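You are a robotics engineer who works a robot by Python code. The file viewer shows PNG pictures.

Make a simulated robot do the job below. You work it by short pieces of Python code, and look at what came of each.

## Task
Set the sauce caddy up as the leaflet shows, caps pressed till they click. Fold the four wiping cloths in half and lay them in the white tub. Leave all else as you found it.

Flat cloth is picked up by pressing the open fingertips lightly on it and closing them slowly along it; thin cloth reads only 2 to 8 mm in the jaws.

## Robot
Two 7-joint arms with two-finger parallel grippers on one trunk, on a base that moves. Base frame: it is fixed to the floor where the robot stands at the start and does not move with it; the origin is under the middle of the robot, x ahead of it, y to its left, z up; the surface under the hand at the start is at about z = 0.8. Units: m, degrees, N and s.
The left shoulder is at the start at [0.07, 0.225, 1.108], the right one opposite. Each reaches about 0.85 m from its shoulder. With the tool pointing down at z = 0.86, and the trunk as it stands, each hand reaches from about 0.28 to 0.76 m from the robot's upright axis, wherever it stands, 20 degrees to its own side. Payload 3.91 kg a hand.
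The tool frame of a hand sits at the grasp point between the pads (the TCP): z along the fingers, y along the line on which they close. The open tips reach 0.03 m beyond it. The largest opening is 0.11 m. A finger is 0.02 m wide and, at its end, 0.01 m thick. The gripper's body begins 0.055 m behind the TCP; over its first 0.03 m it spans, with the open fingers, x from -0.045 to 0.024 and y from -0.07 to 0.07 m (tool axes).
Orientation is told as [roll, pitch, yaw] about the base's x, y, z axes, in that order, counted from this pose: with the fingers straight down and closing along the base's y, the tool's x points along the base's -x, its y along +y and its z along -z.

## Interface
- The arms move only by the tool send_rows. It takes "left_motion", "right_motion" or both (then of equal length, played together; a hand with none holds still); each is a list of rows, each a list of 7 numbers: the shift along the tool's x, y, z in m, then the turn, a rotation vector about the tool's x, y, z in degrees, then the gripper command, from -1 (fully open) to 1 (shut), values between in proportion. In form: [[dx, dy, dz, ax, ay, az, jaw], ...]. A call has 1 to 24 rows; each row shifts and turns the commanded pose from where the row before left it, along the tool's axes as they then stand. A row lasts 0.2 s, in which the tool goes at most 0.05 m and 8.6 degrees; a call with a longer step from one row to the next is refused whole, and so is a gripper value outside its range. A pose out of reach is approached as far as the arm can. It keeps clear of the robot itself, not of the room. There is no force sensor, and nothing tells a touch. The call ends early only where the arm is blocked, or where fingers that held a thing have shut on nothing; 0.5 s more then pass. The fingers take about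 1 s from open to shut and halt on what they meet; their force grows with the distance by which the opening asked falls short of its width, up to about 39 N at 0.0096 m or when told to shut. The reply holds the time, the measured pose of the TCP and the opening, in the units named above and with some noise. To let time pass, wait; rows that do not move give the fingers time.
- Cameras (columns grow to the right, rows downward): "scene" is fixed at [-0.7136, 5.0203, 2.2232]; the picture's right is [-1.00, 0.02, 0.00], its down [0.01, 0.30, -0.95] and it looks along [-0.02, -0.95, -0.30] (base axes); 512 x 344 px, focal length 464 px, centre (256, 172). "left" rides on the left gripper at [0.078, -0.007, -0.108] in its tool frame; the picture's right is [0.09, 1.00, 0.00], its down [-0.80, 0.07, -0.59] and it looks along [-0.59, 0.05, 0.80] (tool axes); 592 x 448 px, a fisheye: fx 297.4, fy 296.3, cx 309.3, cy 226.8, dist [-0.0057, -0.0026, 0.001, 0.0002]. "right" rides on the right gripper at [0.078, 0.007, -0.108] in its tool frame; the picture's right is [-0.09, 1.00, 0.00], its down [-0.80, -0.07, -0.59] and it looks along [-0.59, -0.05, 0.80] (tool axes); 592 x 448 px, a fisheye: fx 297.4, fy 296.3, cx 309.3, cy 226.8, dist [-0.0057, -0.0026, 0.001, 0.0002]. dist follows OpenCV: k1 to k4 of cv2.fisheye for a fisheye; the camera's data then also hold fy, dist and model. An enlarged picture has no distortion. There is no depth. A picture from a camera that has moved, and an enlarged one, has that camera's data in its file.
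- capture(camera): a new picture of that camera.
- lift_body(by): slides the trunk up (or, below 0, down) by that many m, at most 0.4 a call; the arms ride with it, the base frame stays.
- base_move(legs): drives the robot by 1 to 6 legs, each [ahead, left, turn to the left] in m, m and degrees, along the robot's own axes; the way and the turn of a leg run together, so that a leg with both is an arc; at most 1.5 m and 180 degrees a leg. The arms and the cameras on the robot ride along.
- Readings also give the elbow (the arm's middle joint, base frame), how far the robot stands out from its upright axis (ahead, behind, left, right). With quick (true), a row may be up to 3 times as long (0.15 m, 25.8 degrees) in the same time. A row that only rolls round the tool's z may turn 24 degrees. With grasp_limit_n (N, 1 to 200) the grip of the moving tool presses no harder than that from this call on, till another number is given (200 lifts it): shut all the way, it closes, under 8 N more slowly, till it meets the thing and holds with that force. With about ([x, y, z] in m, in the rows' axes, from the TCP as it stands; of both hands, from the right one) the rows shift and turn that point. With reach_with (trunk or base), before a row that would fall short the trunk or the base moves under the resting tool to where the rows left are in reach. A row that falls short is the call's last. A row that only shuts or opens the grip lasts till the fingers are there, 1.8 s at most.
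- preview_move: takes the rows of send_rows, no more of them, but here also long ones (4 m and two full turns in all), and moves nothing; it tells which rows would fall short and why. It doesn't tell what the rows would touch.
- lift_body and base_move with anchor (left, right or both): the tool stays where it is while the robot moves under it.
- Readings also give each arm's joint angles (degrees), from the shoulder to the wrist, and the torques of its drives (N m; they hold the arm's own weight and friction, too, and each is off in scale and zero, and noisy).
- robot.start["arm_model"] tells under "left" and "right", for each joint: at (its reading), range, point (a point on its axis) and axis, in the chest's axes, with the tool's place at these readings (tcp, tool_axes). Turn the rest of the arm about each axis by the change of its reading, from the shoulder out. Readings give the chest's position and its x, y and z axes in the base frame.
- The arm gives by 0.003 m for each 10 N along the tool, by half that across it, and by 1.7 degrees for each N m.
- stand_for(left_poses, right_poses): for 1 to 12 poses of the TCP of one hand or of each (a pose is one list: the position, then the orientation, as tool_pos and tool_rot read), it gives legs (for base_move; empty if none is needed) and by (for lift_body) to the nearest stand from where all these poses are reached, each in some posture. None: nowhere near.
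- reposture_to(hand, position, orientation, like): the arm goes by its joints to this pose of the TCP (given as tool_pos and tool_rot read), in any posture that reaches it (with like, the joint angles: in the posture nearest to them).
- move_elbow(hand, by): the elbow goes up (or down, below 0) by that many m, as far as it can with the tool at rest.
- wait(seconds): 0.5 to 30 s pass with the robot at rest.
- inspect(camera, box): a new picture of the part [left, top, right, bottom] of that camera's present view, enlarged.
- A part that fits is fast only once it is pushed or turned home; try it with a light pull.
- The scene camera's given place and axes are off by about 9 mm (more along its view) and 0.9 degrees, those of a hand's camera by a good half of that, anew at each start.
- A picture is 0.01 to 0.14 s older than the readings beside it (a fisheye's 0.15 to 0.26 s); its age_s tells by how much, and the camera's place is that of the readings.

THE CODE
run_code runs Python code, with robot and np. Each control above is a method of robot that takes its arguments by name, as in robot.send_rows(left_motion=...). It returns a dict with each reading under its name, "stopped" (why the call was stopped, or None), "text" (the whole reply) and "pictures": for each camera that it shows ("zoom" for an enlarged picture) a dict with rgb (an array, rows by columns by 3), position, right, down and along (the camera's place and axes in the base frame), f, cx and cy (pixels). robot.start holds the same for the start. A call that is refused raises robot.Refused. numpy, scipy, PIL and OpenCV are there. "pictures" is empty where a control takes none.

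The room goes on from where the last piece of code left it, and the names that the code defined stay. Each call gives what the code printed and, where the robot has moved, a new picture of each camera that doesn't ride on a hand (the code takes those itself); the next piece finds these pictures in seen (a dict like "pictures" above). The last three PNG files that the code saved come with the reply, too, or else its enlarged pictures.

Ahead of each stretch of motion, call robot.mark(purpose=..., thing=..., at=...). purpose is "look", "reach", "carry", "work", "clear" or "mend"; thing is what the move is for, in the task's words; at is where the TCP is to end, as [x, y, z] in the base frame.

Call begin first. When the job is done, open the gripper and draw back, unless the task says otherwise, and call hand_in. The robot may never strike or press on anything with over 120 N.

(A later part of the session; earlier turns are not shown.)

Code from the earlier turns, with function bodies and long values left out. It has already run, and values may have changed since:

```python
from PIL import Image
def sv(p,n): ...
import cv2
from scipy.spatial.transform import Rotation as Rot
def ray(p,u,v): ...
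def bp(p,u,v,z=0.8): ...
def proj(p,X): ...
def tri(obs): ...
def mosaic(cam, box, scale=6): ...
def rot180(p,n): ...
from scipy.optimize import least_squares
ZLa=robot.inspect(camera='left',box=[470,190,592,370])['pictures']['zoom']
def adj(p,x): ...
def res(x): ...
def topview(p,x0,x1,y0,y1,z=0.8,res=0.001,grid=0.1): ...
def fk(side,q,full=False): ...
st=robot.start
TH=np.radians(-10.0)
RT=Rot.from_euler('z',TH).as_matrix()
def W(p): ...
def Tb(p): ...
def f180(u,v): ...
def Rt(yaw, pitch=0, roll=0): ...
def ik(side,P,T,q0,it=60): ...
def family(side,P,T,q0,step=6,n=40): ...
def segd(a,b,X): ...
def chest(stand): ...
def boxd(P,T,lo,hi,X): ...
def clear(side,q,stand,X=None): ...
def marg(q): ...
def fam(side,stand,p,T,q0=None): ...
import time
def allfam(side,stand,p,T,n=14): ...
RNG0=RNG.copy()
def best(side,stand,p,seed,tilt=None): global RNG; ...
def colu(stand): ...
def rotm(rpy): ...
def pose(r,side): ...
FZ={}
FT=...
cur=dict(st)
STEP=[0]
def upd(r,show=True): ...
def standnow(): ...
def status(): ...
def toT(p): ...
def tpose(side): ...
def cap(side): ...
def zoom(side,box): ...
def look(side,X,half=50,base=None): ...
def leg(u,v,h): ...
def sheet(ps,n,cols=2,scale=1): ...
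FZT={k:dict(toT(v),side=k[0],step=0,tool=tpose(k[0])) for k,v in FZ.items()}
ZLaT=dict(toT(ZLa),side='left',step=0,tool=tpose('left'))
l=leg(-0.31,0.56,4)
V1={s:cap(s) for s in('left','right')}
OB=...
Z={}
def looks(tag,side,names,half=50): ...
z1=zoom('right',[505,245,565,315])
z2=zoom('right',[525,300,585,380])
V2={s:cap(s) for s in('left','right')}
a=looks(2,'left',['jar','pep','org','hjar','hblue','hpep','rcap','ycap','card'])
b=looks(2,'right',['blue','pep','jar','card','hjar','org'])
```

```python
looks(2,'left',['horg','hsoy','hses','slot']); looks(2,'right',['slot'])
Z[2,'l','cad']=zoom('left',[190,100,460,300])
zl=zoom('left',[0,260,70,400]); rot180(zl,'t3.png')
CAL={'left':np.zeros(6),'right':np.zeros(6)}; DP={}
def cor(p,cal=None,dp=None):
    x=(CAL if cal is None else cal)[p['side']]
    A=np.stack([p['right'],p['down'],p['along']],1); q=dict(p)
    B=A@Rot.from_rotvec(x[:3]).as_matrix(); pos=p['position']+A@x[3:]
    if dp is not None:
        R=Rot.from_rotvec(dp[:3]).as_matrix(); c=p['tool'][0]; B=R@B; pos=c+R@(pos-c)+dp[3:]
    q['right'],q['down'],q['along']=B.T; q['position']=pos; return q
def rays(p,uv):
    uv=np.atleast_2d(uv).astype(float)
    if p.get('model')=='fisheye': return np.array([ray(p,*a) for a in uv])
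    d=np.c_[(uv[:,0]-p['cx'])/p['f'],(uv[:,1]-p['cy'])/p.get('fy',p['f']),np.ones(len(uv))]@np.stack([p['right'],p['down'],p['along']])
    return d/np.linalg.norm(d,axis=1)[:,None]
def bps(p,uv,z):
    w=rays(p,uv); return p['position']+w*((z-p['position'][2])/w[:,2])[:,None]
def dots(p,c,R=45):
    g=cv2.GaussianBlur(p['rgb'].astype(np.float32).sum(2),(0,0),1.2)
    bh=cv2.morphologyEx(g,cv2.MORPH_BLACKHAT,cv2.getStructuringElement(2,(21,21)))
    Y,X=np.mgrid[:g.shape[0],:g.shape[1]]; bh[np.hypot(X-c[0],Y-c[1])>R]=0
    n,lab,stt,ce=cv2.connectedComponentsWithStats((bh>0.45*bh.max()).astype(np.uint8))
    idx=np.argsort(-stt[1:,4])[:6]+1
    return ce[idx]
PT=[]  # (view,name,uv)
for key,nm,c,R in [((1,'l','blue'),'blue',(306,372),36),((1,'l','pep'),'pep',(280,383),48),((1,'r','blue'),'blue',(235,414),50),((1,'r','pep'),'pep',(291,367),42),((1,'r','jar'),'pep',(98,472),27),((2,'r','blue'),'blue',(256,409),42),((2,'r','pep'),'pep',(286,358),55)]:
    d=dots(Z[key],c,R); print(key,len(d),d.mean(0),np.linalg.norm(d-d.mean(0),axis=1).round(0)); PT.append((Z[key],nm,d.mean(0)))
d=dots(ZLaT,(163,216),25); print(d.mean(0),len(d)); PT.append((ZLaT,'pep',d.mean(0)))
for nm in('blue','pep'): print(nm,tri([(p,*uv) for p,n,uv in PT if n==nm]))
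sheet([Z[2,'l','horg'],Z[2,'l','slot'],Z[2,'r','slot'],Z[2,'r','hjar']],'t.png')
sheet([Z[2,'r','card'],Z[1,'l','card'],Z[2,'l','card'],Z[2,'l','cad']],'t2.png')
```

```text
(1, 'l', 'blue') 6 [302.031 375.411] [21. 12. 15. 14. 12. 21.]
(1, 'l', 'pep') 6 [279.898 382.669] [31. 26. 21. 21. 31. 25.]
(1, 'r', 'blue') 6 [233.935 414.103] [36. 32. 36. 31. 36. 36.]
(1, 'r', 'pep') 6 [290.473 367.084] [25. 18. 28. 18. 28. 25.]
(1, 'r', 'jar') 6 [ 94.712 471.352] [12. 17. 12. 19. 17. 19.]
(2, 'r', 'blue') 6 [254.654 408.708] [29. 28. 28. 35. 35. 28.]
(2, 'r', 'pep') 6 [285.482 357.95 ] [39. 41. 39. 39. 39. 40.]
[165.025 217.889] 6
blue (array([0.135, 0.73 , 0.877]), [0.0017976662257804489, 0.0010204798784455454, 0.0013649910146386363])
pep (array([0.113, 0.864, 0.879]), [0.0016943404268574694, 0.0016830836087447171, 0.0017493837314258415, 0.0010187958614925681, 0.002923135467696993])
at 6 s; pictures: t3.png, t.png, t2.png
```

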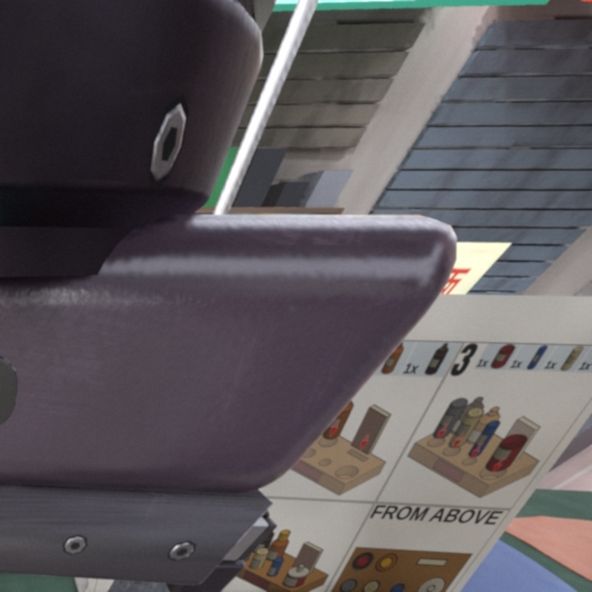

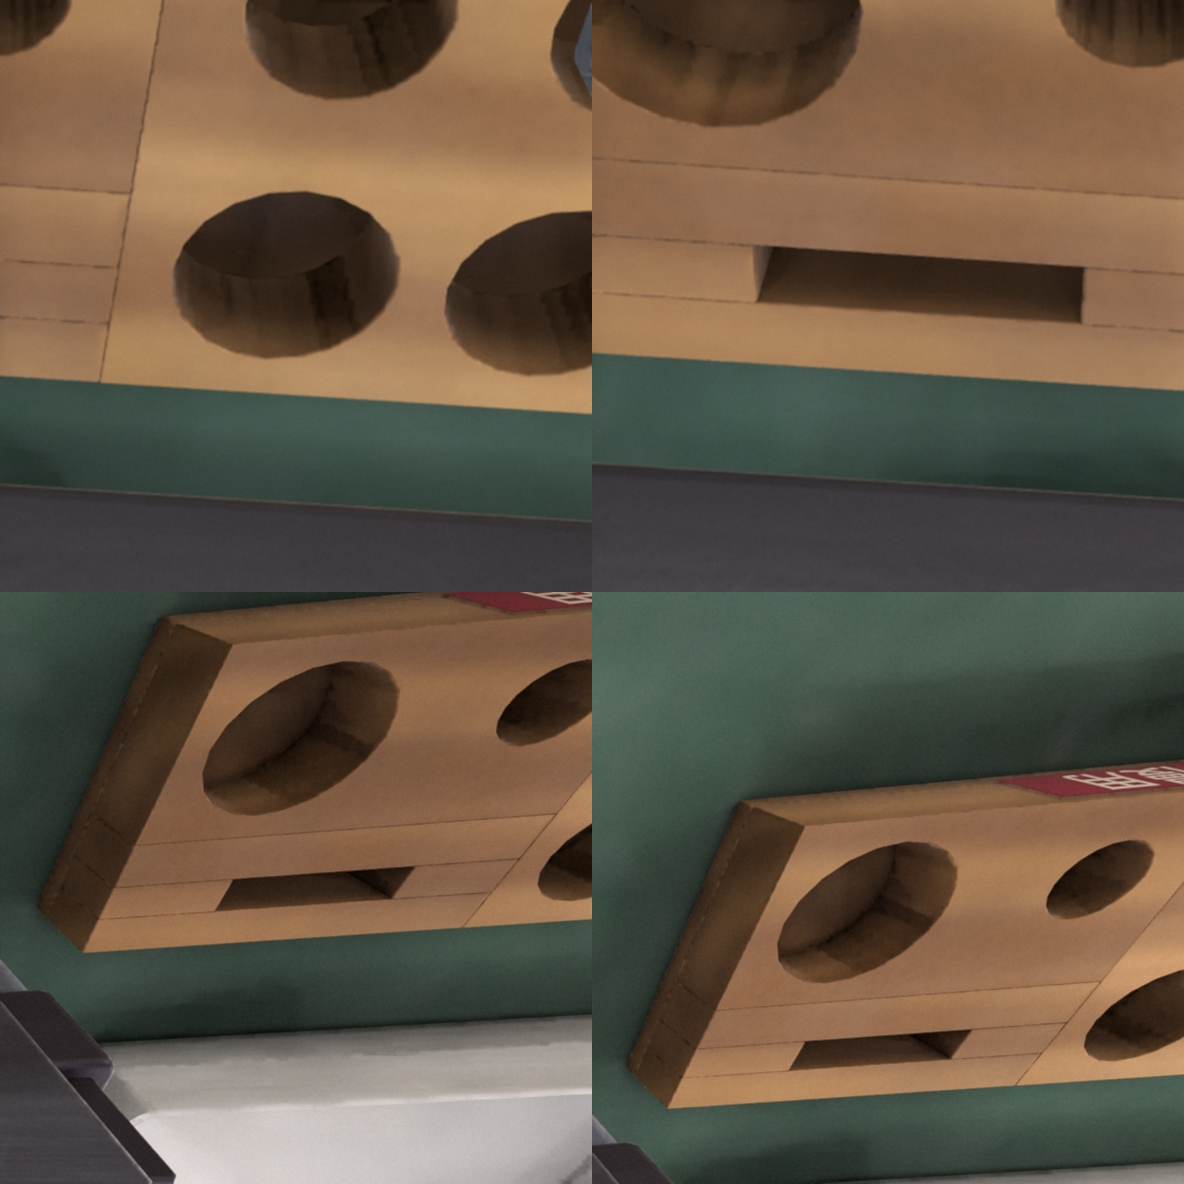

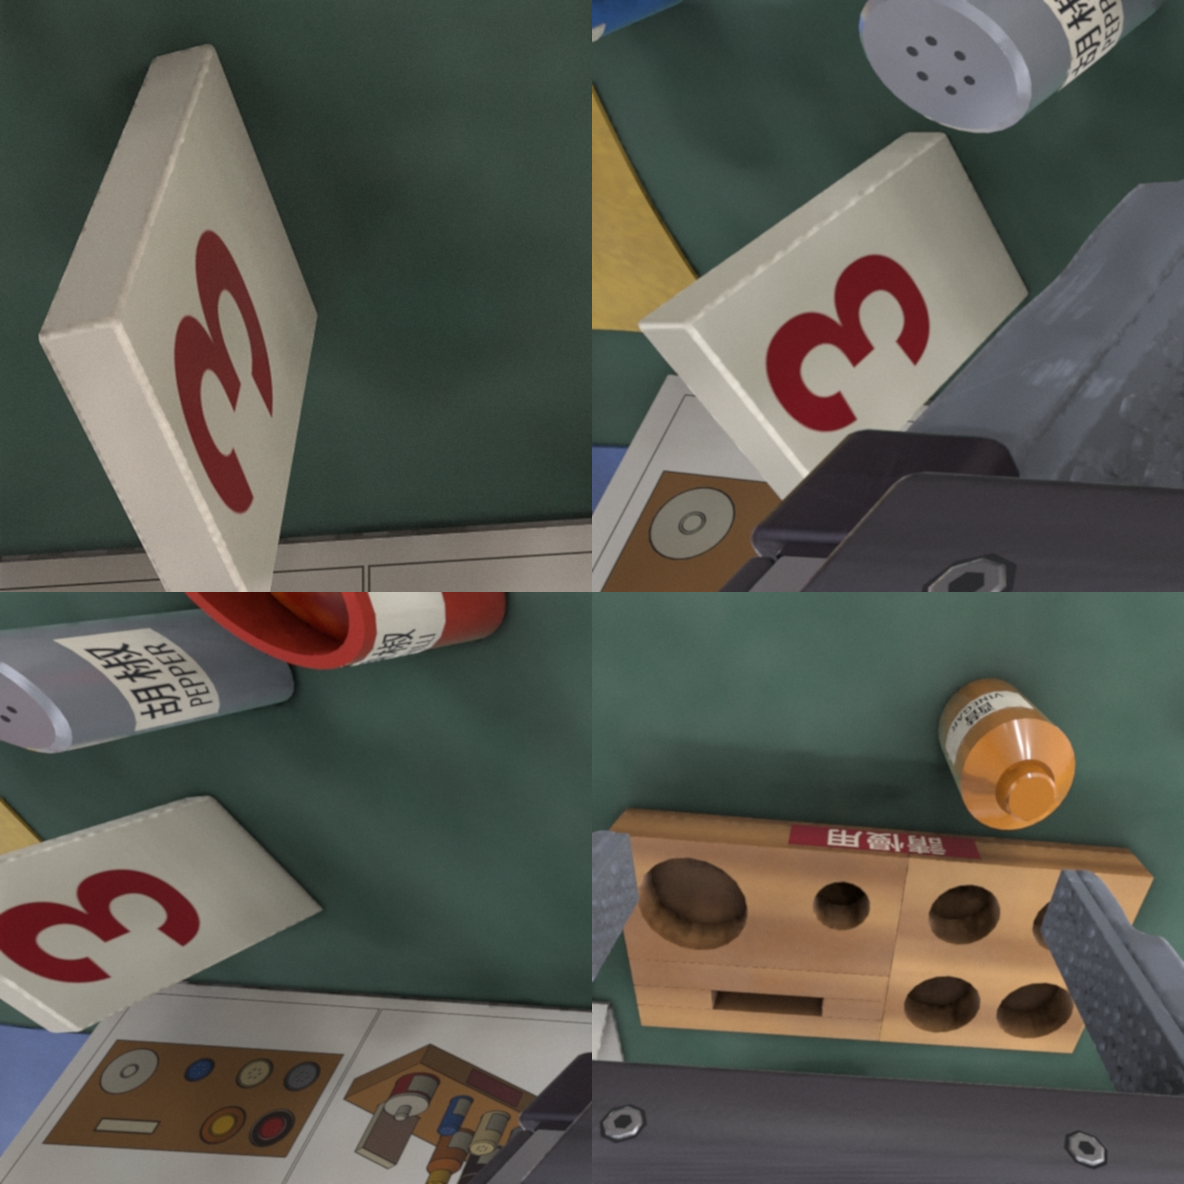

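```python
from scipy.ndimage import map_coordinates, gaussian_filter1d
def addpts(p,**k):
    for n,uv in k.items(): PT.append((p,n,np.array(uv,float)))
addpts(Z[2,'l','slot'],s00=(161,245),s01=(493,267),s10=(164,302),s11=(490,323))
addpts(Z[2,'r','slot'],s00=(234,288),s01=(415,275),s10=(216,319),s11=(392,305),c1=(231,53),c2=(84,360))
addpts(Z[1,'l','hjar'],c1=(145,120),s00=(205,467.5),s01=(472.5,497.5))
addpts(ZLaT,c1=(370,285),c2=(221,376),c3=(465,416))
addpts(Z[2,'l','cad'],c2=(50,433),c3=(482,460))
addpts(Z[2,'r','card'],kt0=(39,337),kt1=(120,322),kb1=(213,44),kb2=(317,316))
addpts(Z[1,'l','card'],kt0=(47,326),kt1=(99,326),kb1=(352,133),kb2=(436,293))
addpts(Z[2,'l','card'],kb1=(211,204),kb2=(322,317))
def fitc(xy,r=None):
    c=xy.mean(0); 
    if r is None:
        s=least_squares(lambda x:(np.linalg.norm(xy-x[:2],axis=1)-x[2])*1000,np.r_[c,np.linalg.norm(xy-c,axis=1).mean()],loss='cauchy',f_scale=0.2); return s.x,s.fun
    s=least_squares(lambda x:(np.linalg.norm(xy-x[:2],axis=1)-r)*1000,c,loss='cauchy',f_scale=0.2); return np.r_[s.x,r],s.fun
def edge(p,c,r,z,search=0.004,rtol=0.002,arc=None,n=72,win=0.0008,cp=None):
    q=cp or cor(p); s=0.0001; R=r+rtol+search+0.002
    g=np.arange(-R,R,s); X,Y=np.meshgrid(c[0]+g,c[1]+g,indexing='ij')
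    uv=proj(q,np.c_[X.ravel(),Y.ravel(),np.full(X.size,z)]).astype(np.float32)
    src=cv2.GaussianBlur(np.log(p['rgb'].astype(np.float32)+25),(0,0),1.0)
    im=cv2.remap(src,uv[:,0].reshape(X.shape),uv[:,1].reshape(X.shape),cv2.INTER_LINEAR,borderMode=cv2.BORDER_REPLICATE)
    im=cv2.GaussianBlur(im,(0,0),1.5); gx=np.gradient(im,axis=0); gy=np.gradient(im,axis=1)
    an=np.radians(np.linspace(0,360,n,endpoint=False) if arc is None else np.linspace(arc[0],arc[1],n)); ca,sa=np.cos(an),np.sin(an)
    m=int(search/s); i0=R/s; best=(-1,)
    G=[np.minimum(np.sqrt(np.linalg.norm(gx*ca[k]+gy*sa[k],axis=2)),0.2) for k in range(n)]
    for rr in np.arange(r-rtol,r+rtol+1e-9,0.0002):
        acc=0
        for k in range(n):
            a=int(round(i0+rr/s*ca[k]));b=int(round(i0+rr/s*sa[k])); acc=acc+G[k][a-m:a+m+1,b-m:b+m+1]
        if acc.max()>best[0]: ij=np.unravel_index(acc.argmax(),acc.shape); best=(acc.max(),(ij[0]-m)*s,(ij[1]-m)*s,rr)
    _,dx,dy,rr=best; pts=[]
    ro=rr+np.arange(-win,win+1e-9,s/2)
    for k in range(n):
        gm=np.linalg.norm(gx*ca[k]+gy*sa[k],axis=2)
        pr=map_coordinates(gm,[i0+(dx+ro*ca[k])/s,i0+(dy+ro*sa[k])/s],order=1); j=pr.argmax()
        if 0<j<len(ro)-1 and pr[j]>0.004: pts.append([c[0]+dx+ro[j]*ca[k],c[1]+dy+ro[j]*sa[k]])
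    pts=np.array(pts); x,e=fitc(pts); pts=pts[np.abs(e)<0.45]
    uv=proj(q,np.c_[pts,np.full(len(pts),z)]); ok=(uv>3).all(1)&(uv<588).all(1)
    return x,uv[ok]
def ov(p,uvs):
    im=p['rgb'].copy()
    for uv in uvs:
        for a in uv: cv2.circle(im,(int(round(a[0])),int(round(a[1]))),1,(0,255,255),-1)
    return im
CI=[]; OV={}
def addc(key,name,c,r,z,keep=True,**k):
    p=Z[key] if not isinstance(key,dict) else key
    x,uv=edge(p,c,r,z,**k); print(key if not isinstance(key,dict) else '',name,np.round(x,4).tolist(),len(uv))
    if keep: CI.append((p,name,uv)); C0.setdefault(name,np.array([x[0],x[1],z,x[2]]))
    OV.setdefault(id(p),(p,[]))[1].append(uv); return x
def showov(n='t.png',cols=4,scale=0.6):
    sheet([ov(p,u) for p,u in OV.values()],n,cols,scale); OV.clear()
C0={}
HP=dict(hjar=((0.198,1.167),0.031),hblue=((0.193,1.248),0.016),hses=((0.193,1.313),0.02),hpep=((0.193,1.372),0.02),horg=((0.258,1.311),0.023),hsoy=((0.257,1.368),0.023))
for key,ns in [((2,'l','hjar'),['hjar']),((2,'l','hblue'),['hblue']),((2,'l','hses'),['hses']),((2,'l','horg'),['horg']),((2,'l','hsoy'),['hsoy']),((1,'l','hjar'),['hjar']),((2,'r','hjar'),['hjar','hblue']),(ZLaT,['hjar','hblue','hses','horg','hsoy']),((1,'l','org'),['hpep'])]:
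    for n in ns: addc(key,n,HP[n][0],HP[n][1],0.838,search=0.007,rtol=0.004)
for key in[(1,'l','jar'),(2,'r','jar'),(1,'r','jar'),ZLaT]: addc(key,'jar',(0.069,0.962),0.030,0.866,search=0.007,rtol=0.002)
showov()
```

```text
(2, 'l', 'hjar') hjar [0.1992, 1.1669, 0.0291] 69
(2, 'l', 'hblue') hblue [0.1923, 1.247, 0.0153] 69
(2, 'l', 'hses') hses [0.1922, 1.3142, 0.0193] 71
(2, 'l', 'horg') horg [0.2579, 1.3142, 0.0232] 71
(2, 'l', 'hsoy') hsoy [0.2578, 1.3723, 0.0232] 67
(1, 'l', 'hjar') hjar [0.1996, 1.1665, 0.0292] 69
(2, 'r', 'hjar') hjar [0.1966, 1.1627, 0.0292] 65
(2, 'r', 'hjar') hblue [0.1896, 1.243, 0.0153] 70
 hjar [0.2013, 1.1692, 0.0288] 41
 hblue [0.1946, 1.25, 0.0149] 54
 hses [0.1943, 1.3176, 0.019] 45
 horg [0.2604, 1.3164, 0.0227] 43
 hsoy [0.26, 1.375, 0.0226] 37
(1, 'l', 'org') hpep [0.1926, 1.3723, 0.0191] 69
(1, 'l', 'jar') jar [0.07, 0.9641, 0.028] 64
(2, 'r', 'jar') jar [0.0687, 0.9601, 0.0276] 58
(1, 'r', 'jar') jar [0.0682, 0.9573, 0.0278] 70
 jar [0.0708, 0.9639, 0.0284] 57
at 6 s; pictures: t.png
```

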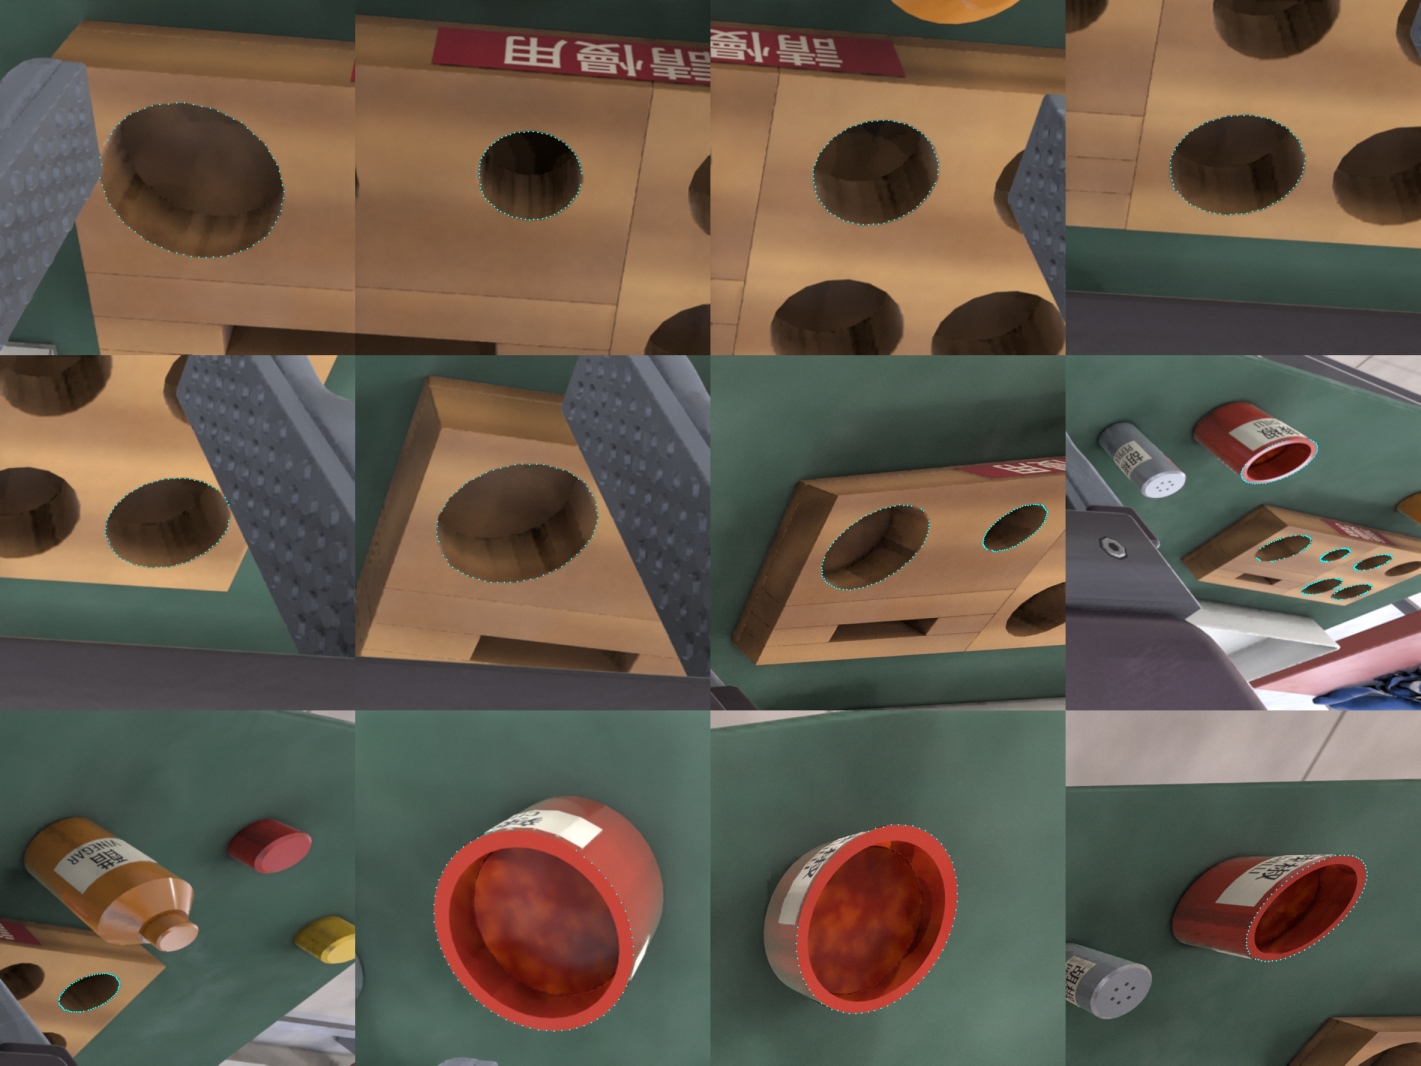

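```python
print(tri([(Z[1,'l','org'],(712-474)/.8,(773-474)/.8),(Z[2,'l','org'],(867-710)/.6,254/.6)]))
print(tri([(Z[1,'l','org'],(852-474)/.8,(663-474)/.8),(Z[2,'l','rcap'],(900-710)/.6,(553-355)/.6)]))
for key in[(1,'l','org'),(2,'l','org')]: addc(key,'orgtop',(0.099,1.318),0.008,0.90,search=0.008,rtol=0.001,win=0.0004)
for key in[(1,'l','org'),(2,'l','rcap')]: addc(key,'rcap',(0.08,1.428),0.012,0.82,search=0.012,rtol=0.002,win=0.0004)
addc((2,'l','ycap'),'ycap',(0.142,1.526),0.012,0.82,search=0.015,rtol=0.002,win=0.0004)
showov(scale=0.8,cols=3)
BASE={0:0,1:1,2:2}   # step -> base stand index
ZSAME={'cadz':['hjar','hblue','hses','hpep','horg','hsoy','s00','s01','s10','s11','c1','c2','c3'],'capz':['rcap','ycap']}
def BA(verbose=True,ftw=0.0005,sb=(0.001,0.1),sp=(0.0004,0.06)):
    global CAL,DP,SOL
    pn=sorted({n for _,n,_ in PT}); cn=sorted({n for _,n,_ in CI})
    vs=sorted({(p['step'],p['side']) for p,_,_ in PT+CI}); bs=sorted({bidx(s) for s,_ in vs})
    x0=[*CAL['left'],*CAL['right']]; ix={}
    for n in pn:
        o=[(cor(p),*uv) for p,m,uv in PT if m==n]; ix[n]=len(x0); x0+=list(tri(o)[0] if len(o)>1 else bp(*o[0],z=0.84))
    for n in cn: ix[n]=len(x0); x0+=list(C0[n])
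    for v in vs: ix[v]=len(x0); x0+=[0]*6
    for b in bs: ix['b',b]=len(x0); x0+=[0]*3
    def dpo(x,p):
        d=x[ix[p['step'],p['side']]:][:6].copy(); b=x[ix['b',bidx(p['step'])]:][:3]; d[2]+=b[2]; d[3:5]+=b[:2]; return d
    def f(x,parts=False):
        cal={'left':x[:6],'right':x[6:12]}; r=[];pr=[]; cache={}
        def Q(p):
            if id(p) not in cache: cache[id(p)]=cor(p,cal,dpo(x,p))
            return cache[id(p)]
        for p,n,uv in PT:
            q=Q(p); X=x[ix[n]:][:3]; e=(proj(q,X)[0]-uv)/1.5; r+=list(e); pr.append((p['step'],p['side'][0],n,np.abs(e).max()))
        for p,n,uv in CI:
            q=Q(p); c=x[ix[n]:][:4]; X=bps(q,uv[::3],c[2]); e=(np.linalg.norm(X[:,:2]-c[:2],axis=1)-c[3])/(np.linalg.norm(q['position']-c[:3])/p['f']*2.5); r+=list(e); pr.append((p['step'],p['side'][0],n,np.sqrt((e**2).mean())))
        for s in FT:
            for k,uv,X in FT[s]:
                p=FZT[s,k]; q=cor(p,cal); P,T=p['tool']; e=np.cross(P+T@np.array(X)-q['position'],ray(q,*uv))/ftw; r+=list(e); pr.append((0,s[0],'tip',np.linalg.norm(e)))
            r+=list(cal[s][:3]/0.008)+list(cal[s][3:]/0.004)
        for v in vs: d=x[ix[v]:][:6]; r+=list(d[:3]/np.radians(sp[1]))+list(d[3:]/sp[0])
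        for b in bs: d=x[ix['b',b]:][:3]; r+=list(d[:2]/sb[0])+[d[2]/np.radians(sb[1])]
        for g in ZSAME.values():
            zs=np.array([x[ix[n]+2] for n in g if n in ix]); r+=list((zs-zs.mean())/0.0002)
        return pr if parts else np.array(r)
    s=least_squares(f,np.array(x0),x_scale=0.001,loss='soft_l1',max_nfev=25); x=s.x
    CAL={'left':x[:6].copy(),'right':x[6:12].copy()}
    SOL={n:x[ix[n]:][:3].copy() for n in pn}; SOL.update({n:x[ix[n]:][:4].copy() for n in cn})
    for n in cn: C0[n]=SOL[n]
    if verbose:
        cov=np.linalg.pinv(s.jac.T@s.jac); sd=np.sqrt(np.diag(cov))
        print('cost',s.cost,len(s.fun))
        for i,sd_ in((0,'left'),(6,'right')): print(sd_,np.degrees(x[i:i+3]).round(2),(x[i+3:i+6]*1000).round(1),'+-',np.degrees(sd[i:i+3]).round(2),(sd[i+3:i+6]*1000).round(1))
        for n in SOL: print(n,np.round(SOL[n],4).tolist(),end='; ')
        print()
        for b in bs: print('base',b,(x[ix['b',b]:][:3]*[1000,1000,57.3]).round(2),end=' ')
        print('\nworst',[(a,b,c,round(d,1)) for a,b,c,d in sorted(f(x,True),key=lambda t:-t[3])[:10]])
    DP={v:(x[ix[v]:][:6].copy(),x[ix['b',bidx(v[0])]:][:3].copy()) for v in vs}
BSTEPS=[0,1,2]
def bidx(step): return max(b for b in BSTEPS if b<=step)
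t0=time.time(); BA(); print(time.time()-t0)
```

```text
(array([0.102, 1.31 , 0.898]), [0.000516038336175502, 0.0005160383361755348])
(array([0.075, 1.428, 0.825]), [7.880643809051596e-05, 7.880643809056211e-05])
(1, 'l', 'org') orgtop [0.103, 1.3099, 0.0082] 39
(2, 'l', 'org') orgtop [0.1024, 1.3097, 0.008] 65
(1, 'l', 'org') rcap [0.0772, 1.4351, 0.0143] 13
(2, 'l', 'rcap') rcap [0.0761, 1.4319, 0.0143] 47
(2, 'l', 'ycap') ycap [0.1282, 1.5246, 0.0133] 41
cost 23.424079960943004 601
left [-0.33 -0.1  -0.16] [-0.  -2.2  9.1] +- [0.17 0.11 0.09] [0.4 0.6 0.7]
right [ 0.08 -0.4  -0.16] [5.6 3.2 6. ] +- [0.21 0.12 0.1 ] [0.4 0.7 0.7]
blue [0.1404, 0.7331, 0.8726]; c1 [0.1656, 1.1266, 0.8312]; c2 [0.2965, 1.1273, 0.8313]; c3 [0.2951, 1.4072, 0.8313]; kb1 [0.1853, 0.804, 0.7985]; kb2 [0.2483, 0.8145, 0.7984]; kt0 [0.1884, 0.7917, 0.8965]; kt1 [0.1866, 0.8043, 0.8967]; pep [0.1185, 0.8664, 0.8727]; s00 [0.2633, 1.1725, 0.8313]; s01 [0.2629, 1.2404, 0.8313]; s10 [0.2786, 1.1725, 0.8313]; s11 [0.2783, 1.2407, 0.8313]; hblue [0.1968, 1.2463, 0.8313, 0.0152]; hjar [0.2039, 1.1664, 0.8313, 0.0291]; horg [0.2623, 1.3134, 0.8313, 0.0232]; hpep [0.1963, 1.3709, 0.8313, 0.019]; hses [0.1966, 1.3132, 0.8313, 0.0192]; hsoy [0.2621, 1.3712, 0.8313, 0.0232]; jar [0.0752, 0.9645, 0.8577, 0.0281]; orgtop [0.1067, 1.3088, 0.8925, 0.008]; rcap [0.0803, 1.4271, 0.8168, 0.014]; ycap [0.1312, 1.5181, 0.8168, 0.0131]; 
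base 0 [-0.05  0.28  0.02] base 1 [ 0.08  0.12 -0.  ] base 2 [-0.03 -0.43 -0.01] 
worst [(1, 'l', 's00', np.float64(2.9)), (0, 'r', 'tip', np.float64(2.0)), (0, 'l', 'tip', np.float64(1.3)), (0, 'r', 'tip', np.float64(1.1)), (1, 'l', 'kt0', np.float64(1.1)), (0, 'l', 'tip', np.float64(1.0)), (0, 'l', 'tip', np.float64(1.0)), (0, 'l', 'tip', np.float64(1.0)), (2, 'r', 's11', np.float64(0.8)), (2, 'r', 'c1', np.float64(0.8))]
5.944146156311035
at 6 s; pictures: t.png
```

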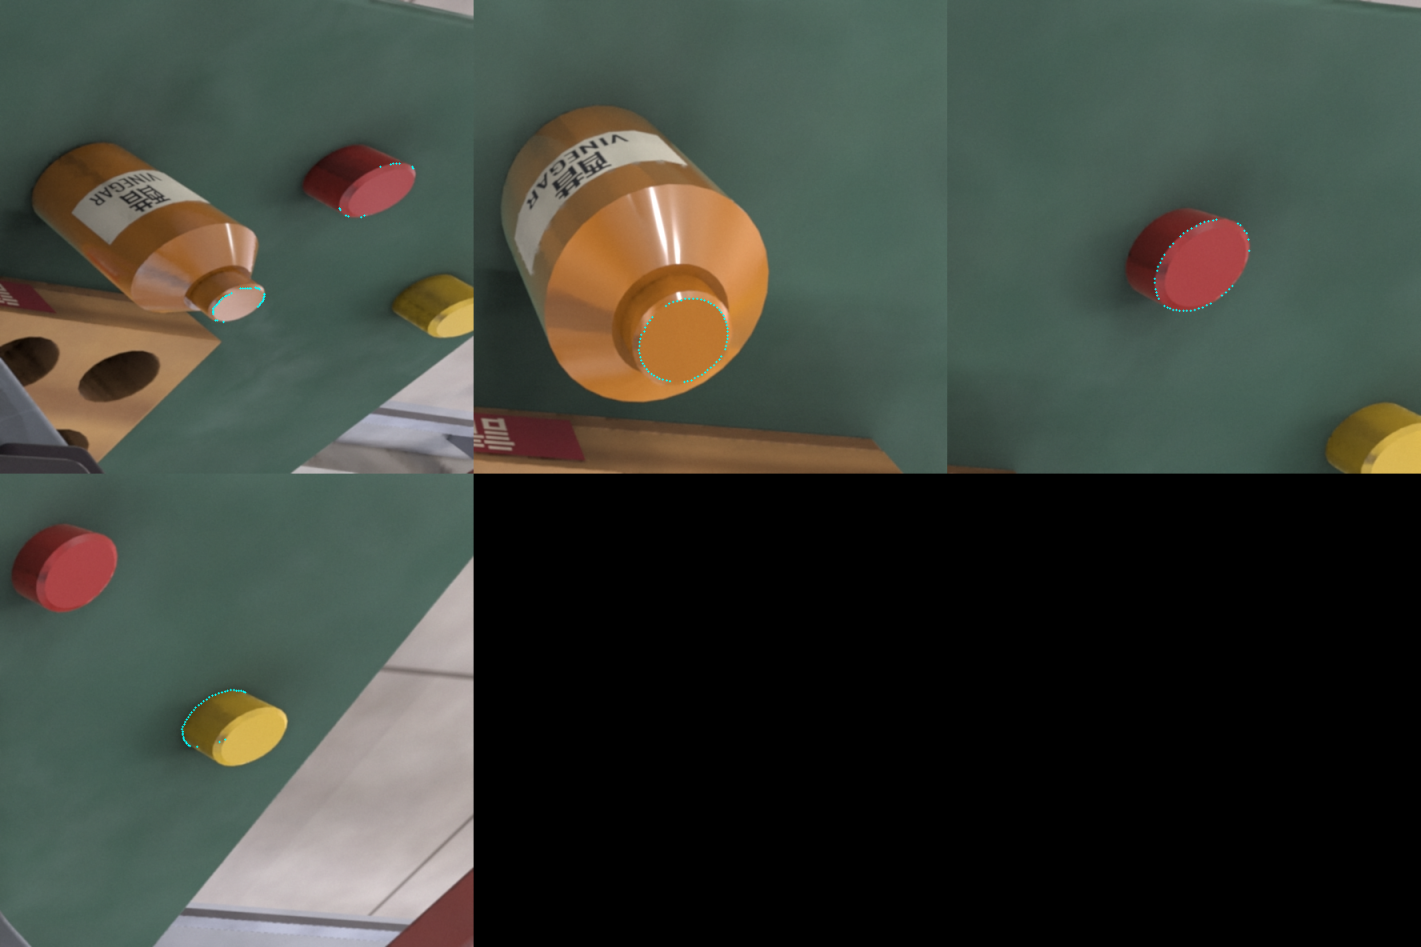

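```python
CI=[c for c in CI if c[1] not in('rcap','ycap')]; ZSAME.pop('capz')
def cylhit(p,uv,c,r):
    q=cor(p); w=ray(q,*uv); o=q['position']; d=o[:2]-np.array(c[:2]); a=w[:2]@w[:2]; b=d@w[:2]; disc=b*b-a*(d@d-r*r)
    t=(-b-np.sqrt(max(disc,0)))/a; X=o+t*w; return round(np.degrees(np.arctan2(X[1]-c[1],X[0]-c[0]))%360),round(X[2],4)
print('vin',[cylhit(Z[1,'l','org'],uv,SOL['orgtop'],0.022) for uv in[(90,265),(139,303),(262,255),(170,210)]],[cylhit(Z[2,'l','org'],((a-474)/.8,b/.8),SOL['orgtop'],0.022) for a,b in[(531,270),(516,235),(656,136),(685,163),(600,215)]])
print('pep',[cylhit(Z[1,'l','pep'],((a-474)/.8,b/.8),SOL['pep'],0.018) for a,b in[(757,237),(801,211)]],[cylhit(Z[1,'r','pep'],((a-474)/.8,b/.8),SOL['pep'],0.018) for a,b in[(607,219),(654,235)]])
print('blue',[cylhit(Z[1,'r','blue'],(a/.8,b/.8),SOL['blue'],0.014) for a,b in[(97,232),(116,271)]],[cylhit(Z[1,'l','blue'],(a/.8,b/.8),SOL['blue'],0.014) for a,b in[(290,272),(334,257),(355,285)]])
print('jar',[cylhit(Z[1,'l','jar'],((a-947)/.8,b/.8),SOL['jar'],0.028) for a,b in[(1252,183),(1276,157)]],[cylhit(Z[1,'r','jar'],((a-947)/.8,b/.8),SOL['jar'],0.028) for a,b in[(1148,256),(1203,260)]])
def jw(w): return float(np.clip(1-2*w/0.11,-1,1))
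LASTJ={'left':-1.,'right':-1.}
def yawof(T): return np.degrees(np.arctan2(-T[1,0],-T[0,0]))
def dense(side,wps,start=None,rad=0.04):
    # wps: (pos, T or yaw-change tuple, jaw). Corners are rounded; turn and jaw are spread over each stretch
    P0,T0=start or tpose(side); Ps=[np.array(P0)];Ts=[T0];Js=[LASTJ[side]]
    for p,T,j in wps:
        Ps.append(np.array(p,float)); Ts.append(Ts[-1] if T is None else T); Js.append(Js[-1] if j is None else j)
    N=60; P=[];R=[];J=[]
    for i in range(len(Ps)-1):
        rv=Rot.from_matrix(Ts[i].T@Ts[i+1]).as_rotvec()
        for s in np.linspace(0,1,N,endpoint=False):
            P.append(Ps[i]+s*(Ps[i+1]-Ps[i])); R.append(Ts[i]@Rot.from_rotvec(s*rv).as_matrix()); J.append(Js[i]+s*(Js[i+1]-Js[i]))
    P.append(Ps[-1]);R.append(Ts[-1]);J.append(Js[-1]); P=np.array(P)
    for i in range(1,len(Ps)-1):
        l0=np.linalg.norm(Ps[i]-Ps[i-1]);l1=np.linalg.norm(Ps[i+1]-Ps[i]); d=min(rad,0.45*l0,0.45*l1)
        if d<1e-3: continue
        a=max(1,int(N*d/l0));b=max(1,int(N*d/l1)); A=P[i*N-a].copy();B=P[i*N+b].copy()
        for k in range(-a,b+1):
            s=0.5+0.5*k/(a if k<0 else b); P[i*N+k]=(1-s)**2*A+2*s*(1-s)*Ps[i]+s*s*B
    return P,np.array(R),np.array(J)
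def plan(side,wps,v=0.04,w=7.5,n=None,start=None,rad=0.04):
    P,R,J=dense(side,wps,start,rad)
    dp=np.linalg.norm(np.diff(P,axis=0),axis=1); da=np.degrees(Rot.from_matrix(np.einsum('nji,njk->nik',R[:-1],R[1:])).magnitude())
    c=np.r_[0,np.cumsum(np.maximum(np.maximum(dp/v,da/w),1e-6))]
    m=int(np.ceil(c[-1]+1.5)); m=max(m,n or 0)
    sp=np.minimum(1,np.minimum((np.arange(m)+1)/1.8,(m-np.arange(m))/2.6)); s=np.r_[0,np.cumsum(sp)]; s=s/s[-1]*c[-1]
    out=[]
    for x in s:
        f=np.interp(x,c,np.arange(len(c))); i=min(int(f),len(c)-2); t=f-i
        out.append((P[i]+t*(P[i+1]-P[i]),R[i]@Rot.from_rotvec(t*Rot.from_matrix(R[i].T@R[i+1]).as_rotvec()).as_matrix(),J[i]+t*(J[i+1]-J[i])))
    return out
def torows(pl):
    return [[*map(float,a[1].T@(b[0]-a[0])),*map(float,Rot.from_matrix(a[1].T@b[1]).as_rotvec(degrees=True)),float(np.clip(b[2],-1,1))] for a,b in zip(pl[:-1],pl[1:])]
def sim(side,pl,stand=None,q=None,X=None,show=True):
    stand=stand or standnow(); c,R=chest(stand); q=np.array(cur[side+'_joint angles'] if q is None else q,float); qs=[];cl=[];es=[]
    for p,T,j in pl:
        q,e=ik(side,R.T@(p-c),R.T@T,q,25); qs.append(q); es.append(e); cl.append(clear(side,q,stand,X))
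    qs=np.array(qs); mg=np.array([marg(q) for q in qs]).min(0)
    if show: print(side,'rows',len(pl)-1,'err %.4f'%max(es),'clear %.3f@%d'%(min(cl),np.argmin(cl)),'margins',mg.round(0),'end',qs[-1].round(0))
    return qs
def go(left=None,right=None,show=True,**k):
    rows={s:torows(p) for s,p in(('left',left),('right',right)) if p is not None}
    n=max(len(r) for r in rows.values())
    for s in rows: rows[s]+=[[0,0,0,0,0,0,rows[s][-1][6]]]*(n-len(rows[s]))
    nc=int(np.ceil(n/24)); per=int(np.ceil(n/nc))
    for i in range(0,n,per):
        r=robot.send_rows(**{s+'_motion':rows[s][i:i+per] for s in rows},**k)
        for s in rows: LASTJ[s]=rows[s][i:i+per][-1][6]
        upd(r,show and i+per>=n)
        if r['stopped']: status(); raise RuntimeError('stopped')
    return r
A=(-0.085,0.95,55,1.33)
for y in(9.5,-20,40): sim('right',plan('right',[((0.219,0.803,0.95),Rt(y),None)]))
for y in(0,40,-50,-90): sim('left',plan('left',[((0.107,1.309,0.9),Rt(y),None)]))
for y in(-90,90):
    for k,p in dict(slot=(0.271,1.2065,0.91),hsoy=(0.262,1.371,0.88),soy=(0.655,0.966,0.87)).items():
        RNG=RNG0.copy(); RNG[6]=[-720,720]; c,R=chest(A); q,e=ik('right',R.T@(np.array(p)-c),R.T@Rt(y),[100,20,-120,80,-57,3,0]); RNG=RNG0; print(y,k,q.round(0),e)
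```

```text
vin [(276, np.float64(0.8271)), (275, np.float64(0.853)), (164, np.float64(0.8521)), (195, np.float64(0.8244))] [(274, np.float64(0.8537)), (273, np.float64(0.8297)), (164, np.float64(0.8243)), (163, np.float64(0.8478)), (224, np.float64(0.8736))]
pep [(149, np.float64(0.853)), (149, np.float64(0.828))] [(218, np.float64(0.8248)), (217, np.float64(0.8522))]
blue [(243, np.float64(0.8243)), (243, np.float64(0.8524))] [(135, np.float64(0.8533)), (134, np.float64(0.8281)), (53, np.float64(0.8257))]
jar [(154, np.float64(0.8519)), (155, np.float64(0.8258))] [(263, np.float64(0.8284)), (262, np.float64(0.8554))]
right rows 5 err 0.0258 clear 0.133@5 margins [20. 11.  2. 51. 58. 58.  2.] end [ 141.   -9. -145.   87.  -23.   50. -170.]
right rows 5 err 0.0000 clear 0.109@5 margins [20. 12.  2. 51. 55. 58. 15.] end [ 138.  -10. -145.   82.  -29.   54. -151.]
right rows 7 err 0.1021 clear 0.157@7 margins [18.  6.  2. 47. 58. 58.  2.] end [ 152.  -17. -145.   97.  -12.   44. -170.]
left rows 5 err 0.0000 clear 0.265@2 margins [ 47.  14. 142.  43.  15.  76.  58.] end [-19. 125.  -5.  95. -60.  31. 107.]
left rows 7 err 0.0000 clear 0.253@4 margins [ 47.  14. 145.  43.  15.  76.  28.] end [-19. 121.   0.  93. -67.  28. 144.]
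left rows 9 err 0.0000 clear 0.266@0 margins [ 47.  14. 136.  43.  15.  76.  58.] end [-19. 131. -11.  96. -51.  35.  62.]
left rows 14 err 0.0000 clear 0.266@0 margins [ 46.  10. 131.  43.  15.  76.  58.] end [-20. 137. -16.  98. -42.  38.  27.]
-90 slot [ 101.   25. -136.  105.  -47.    0.  -50.] 0
-90 hsoy [  90.   -3. -138.   60.  -47.   22.  -54.] 0
-90 soy [  89.   59. -144.   56.  -40.   27. -116.] 0
90 slot [  78.   37. -105.  101.  -70.  -14.  118.] 0
90 hsoy [  73.    5. -100.   50.  -71.   -6.  101.] 0
90 soy [  80.   62. -125.   52.  -51.   21.   54.] 0
at 6 s; pictures: none, as the robot has not moved
```

```python
plR=plan('right',[((0.219,0.8035,0.95),Rt(-170.5),jw(0.045))],w=8.3)
plL=plan('left',[((0.107,1.309,0.935),Rt(39),jw(0.075))],n=len(plR)-1)
sim('right',plR); sim('left',plL)
print(robot.preview_move(left_motion=torows(plL),right_motion=torows(plR))['text'])
robot.mark(purpose='reach',thing='table number card (right) and vinegar bottle (left)',at=W([0.219,0.8035,0.89]).tolist())
k=11
go(plL[:k+1],plR[:k+1])
OB.update({n:tuple(SOL[n][:3]) for n in['blue','pep','jar','hjar','hblue','hses','hpep','horg','hsoy']}); OB['org']=(0.107,1.309,0.87)
a=looks(3,'left',['org','hjar','hblue','hses','hpep','horg','hsoy','rcap','ycap'])
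b=looks(3,'right',['blue','pep','jar','card'])
sheet([cap('left'),cap('right')],'t.png'); sheet(a+b,'t2.png',5,0.48)
```

```text
right rows 23 err 0.0000 clear 0.105@23 margins [20. 12. 13. 51. 13. 58. 15.] end [ 122.   -1. -120.   73.  -71.   39.  -28.]
left rows 23 err 0.0000 clear 0.260@10 margins [ 50.  14. 145.  43.  14.  76.  30.] end [-16. 123.  -0.  93. -70.  31. 142.]
every row is in reach
t=10.0 stand [-0.307  0.792  0.1    1.108]
  left [0.1073, 1.2737, 0.9637] [0.1, 0.1, 18.7] w 0.0919 q [-9, 127, 0, 100, -71, 34, 128]
  right [0.1726, 0.8312, 0.9765] [-0.2, -0.2, -83.0] w 0.0786 q [138, -4, -128, 88, -51, 49, -95]
at 10 s; pictures: scene, t.png, t2.png
```

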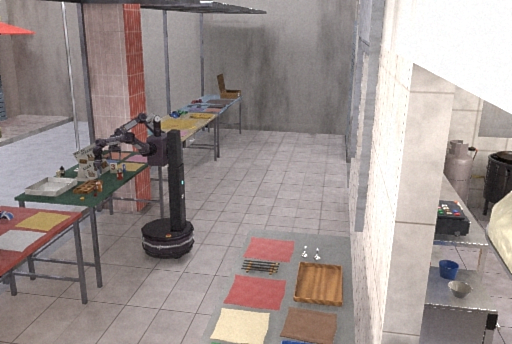

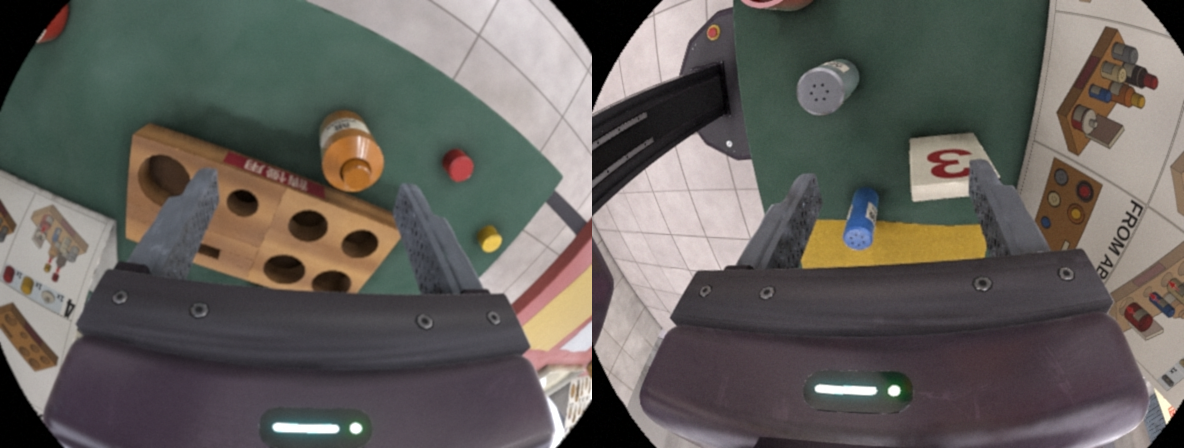

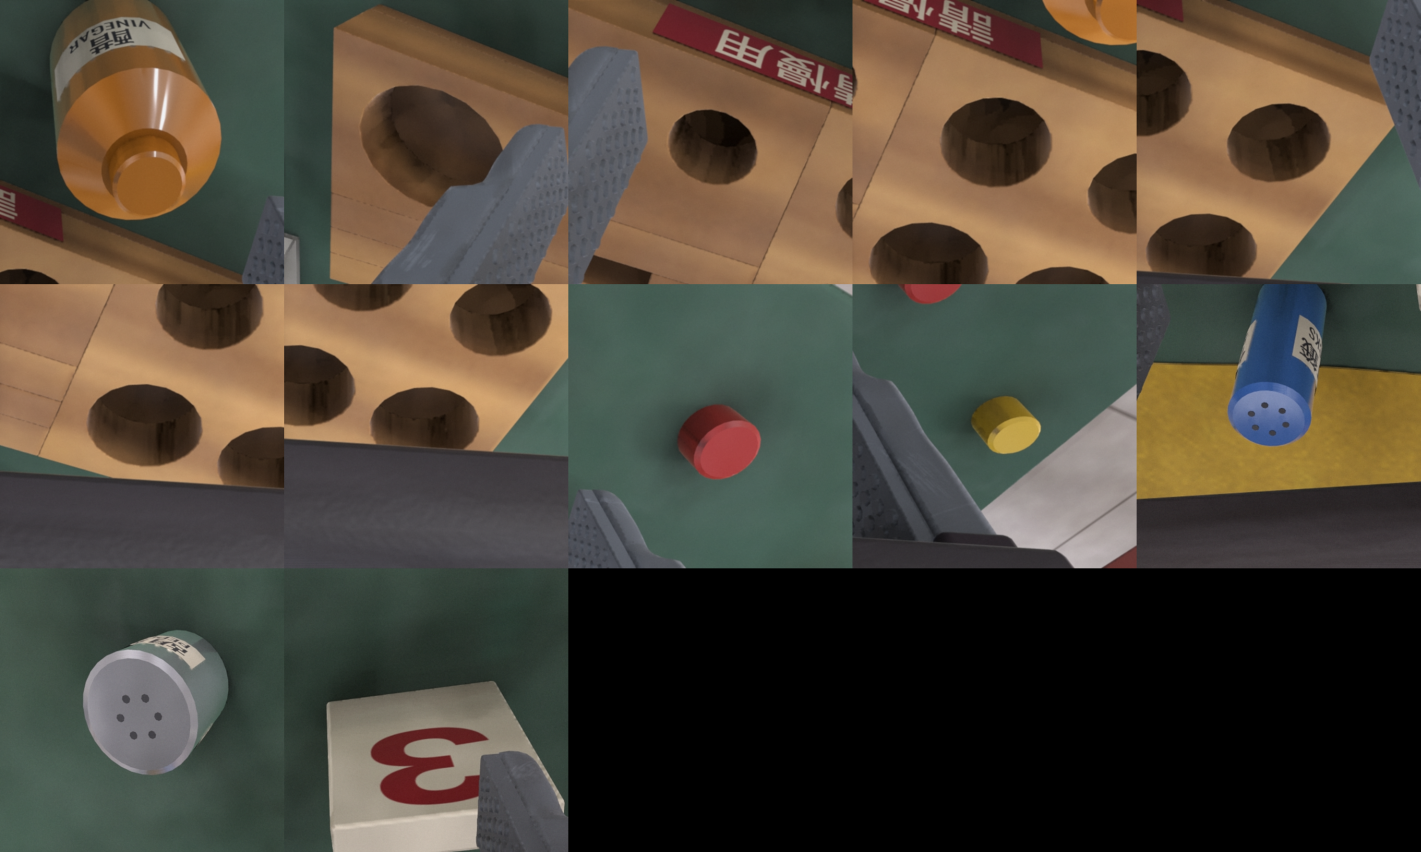

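```python
old=Z[3,'r','pep']
a=looks(3,'left',['org','hjar','hblue','hses','hpep','horg','rcap','ycap'])
b=looks(3,'right',['blue','pep','card'])
def adddots(p,nm,keep=True):
    q=cor(p); c=proj(q,SOL[nm][:3])[0]; R=0.0095*p['f']/np.linalg.norm(q['position']-SOL[nm][:3])*(np.linalg.norm(q['position']-SOL[nm][:3])/((SOL[nm][:3]-q['position'])@q['along']))**1.5
    d=dots(p,c,R); X=bps(q,d,SOL[nm][2]); m=X.mean(0); print(nm,len(d),(m-SOL[nm][:3]).round(4).tolist(),np.linalg.norm(X-m,axis=1).round(4).tolist())
    if keep: PT.append((p,nm,proj(q,m)[0]))
adddots(old,'pep',False); adddots(Z[3,'r','pep'],'pep'); adddots(Z[3,'r','blue'],'blue')
print(old['position'],Z[3,'r','pep']['position'],old['age_s'],Z[3,'r','pep']['age_s'])
def addk(key,n,**k):
    c=SOL[n]; k.setdefault('search',0.003); k.setdefault('rtol',0.0004); return addc(key,n,c[:2],c[3],c[2],**k)
for n in['hblue','hses','hpep','horg']: addk((3,'l',n),n)
addk((3,'l','org'),'orgtop',win=0.0004); OV.clear()
go(plL[k:],plR[k:])
```

```text
pep 6 [-0.0011, -0.0015, 0.0] [0.006, 0.006, 0.006, 0.006, 0.006, 0.006]
pep 6 [-0.0011, -0.0015, 0.0] [0.0061, 0.0061, 0.006, 0.006, 0.006, 0.006]
blue 6 [0.0002, -0.0021, 0.0] [0.0064, 0.0055, 0.007, 0.0051, 0.0054, 0.0053]
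[0.171 0.909 1.085] [0.171 0.909 1.085] 0.216 0.216
(3, 'l', 'hblue') hblue [0.1976, 1.246, 0.0153] 71
(3, 'l', 'hses') hses [0.1974, 1.313, 0.0193] 72
(3, 'l', 'hpep') hpep [0.1971, 1.3711, 0.0193] 72
(3, 'l', 'horg') horg [0.2632, 1.3131, 0.0232] 68
(3, 'l', 'org') orgtop [0.1073, 1.3086, 0.008] 65
t=12.9 stand [-0.307  0.792  0.1    1.108]
  left [0.1062, 1.3076, 0.9362] [0.0, 0.2, 39.0] w 0.0751 q [-12, 122, -2, 95, -72, 30, 142]
  right [0.2177, 0.8014, 0.9512] [0.1, 0.0, 189.6] w 0.0447 q [123, 1, -119, 76, -71, 38, -27]
at 13 s; pictures: scene, 117_zoom.png, 118_zoom.png, 119_zoom.png
```

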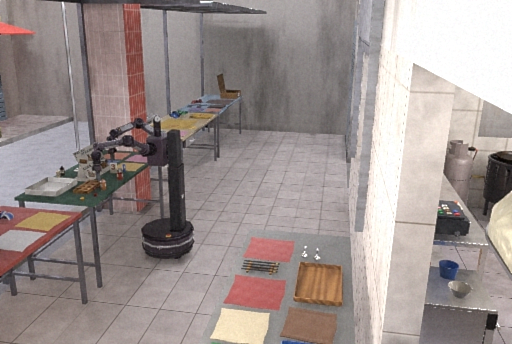

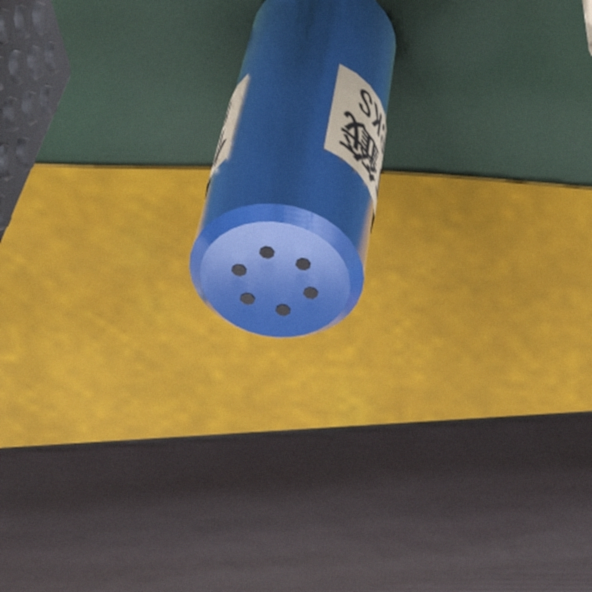

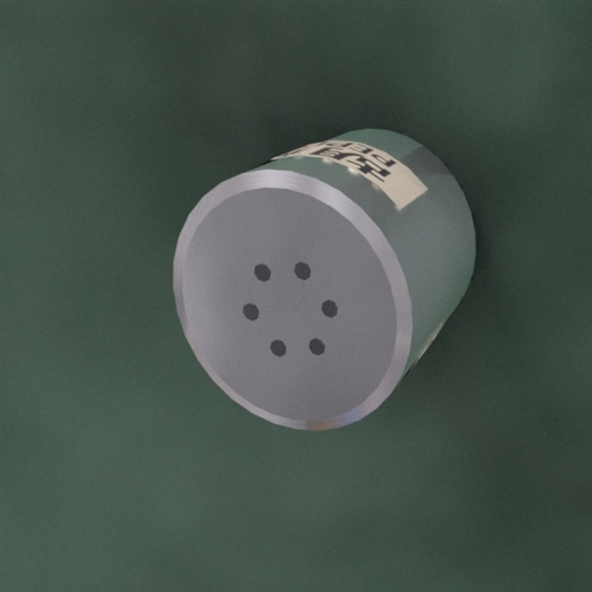

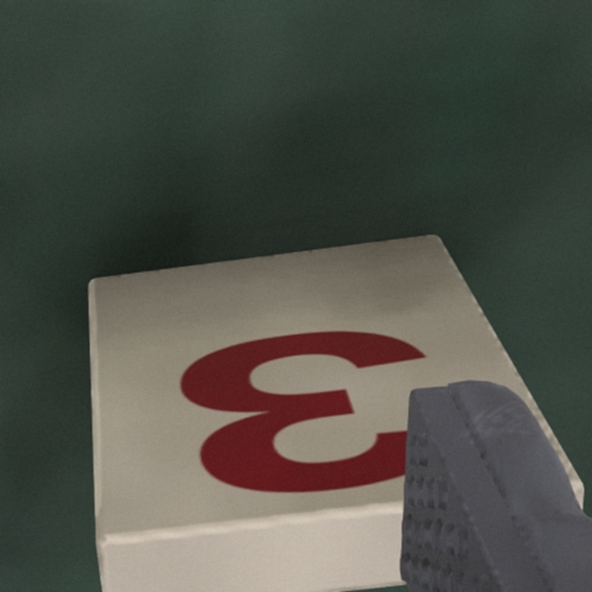

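```python
OB['org']=(0.107,1.309,0.885)
a=looks(4,'left',['org','hjar','hblue','hses','hpep','rcap','ycap'])
b=looks(4,'right',['blue','pep','jar','card'])
Z[4,'r','card']=zoom('right',[240,100,400,280])
sheet([cap('left'),cap('right')],'t.png'); sheet(a+b,'t2.png',4,0.6); sheet([Z[4,'r','card'],Z[3,'r','card']],'t3.png')
```

```text
at 13 s; pictures: t.png, t2.png, t3.png
```

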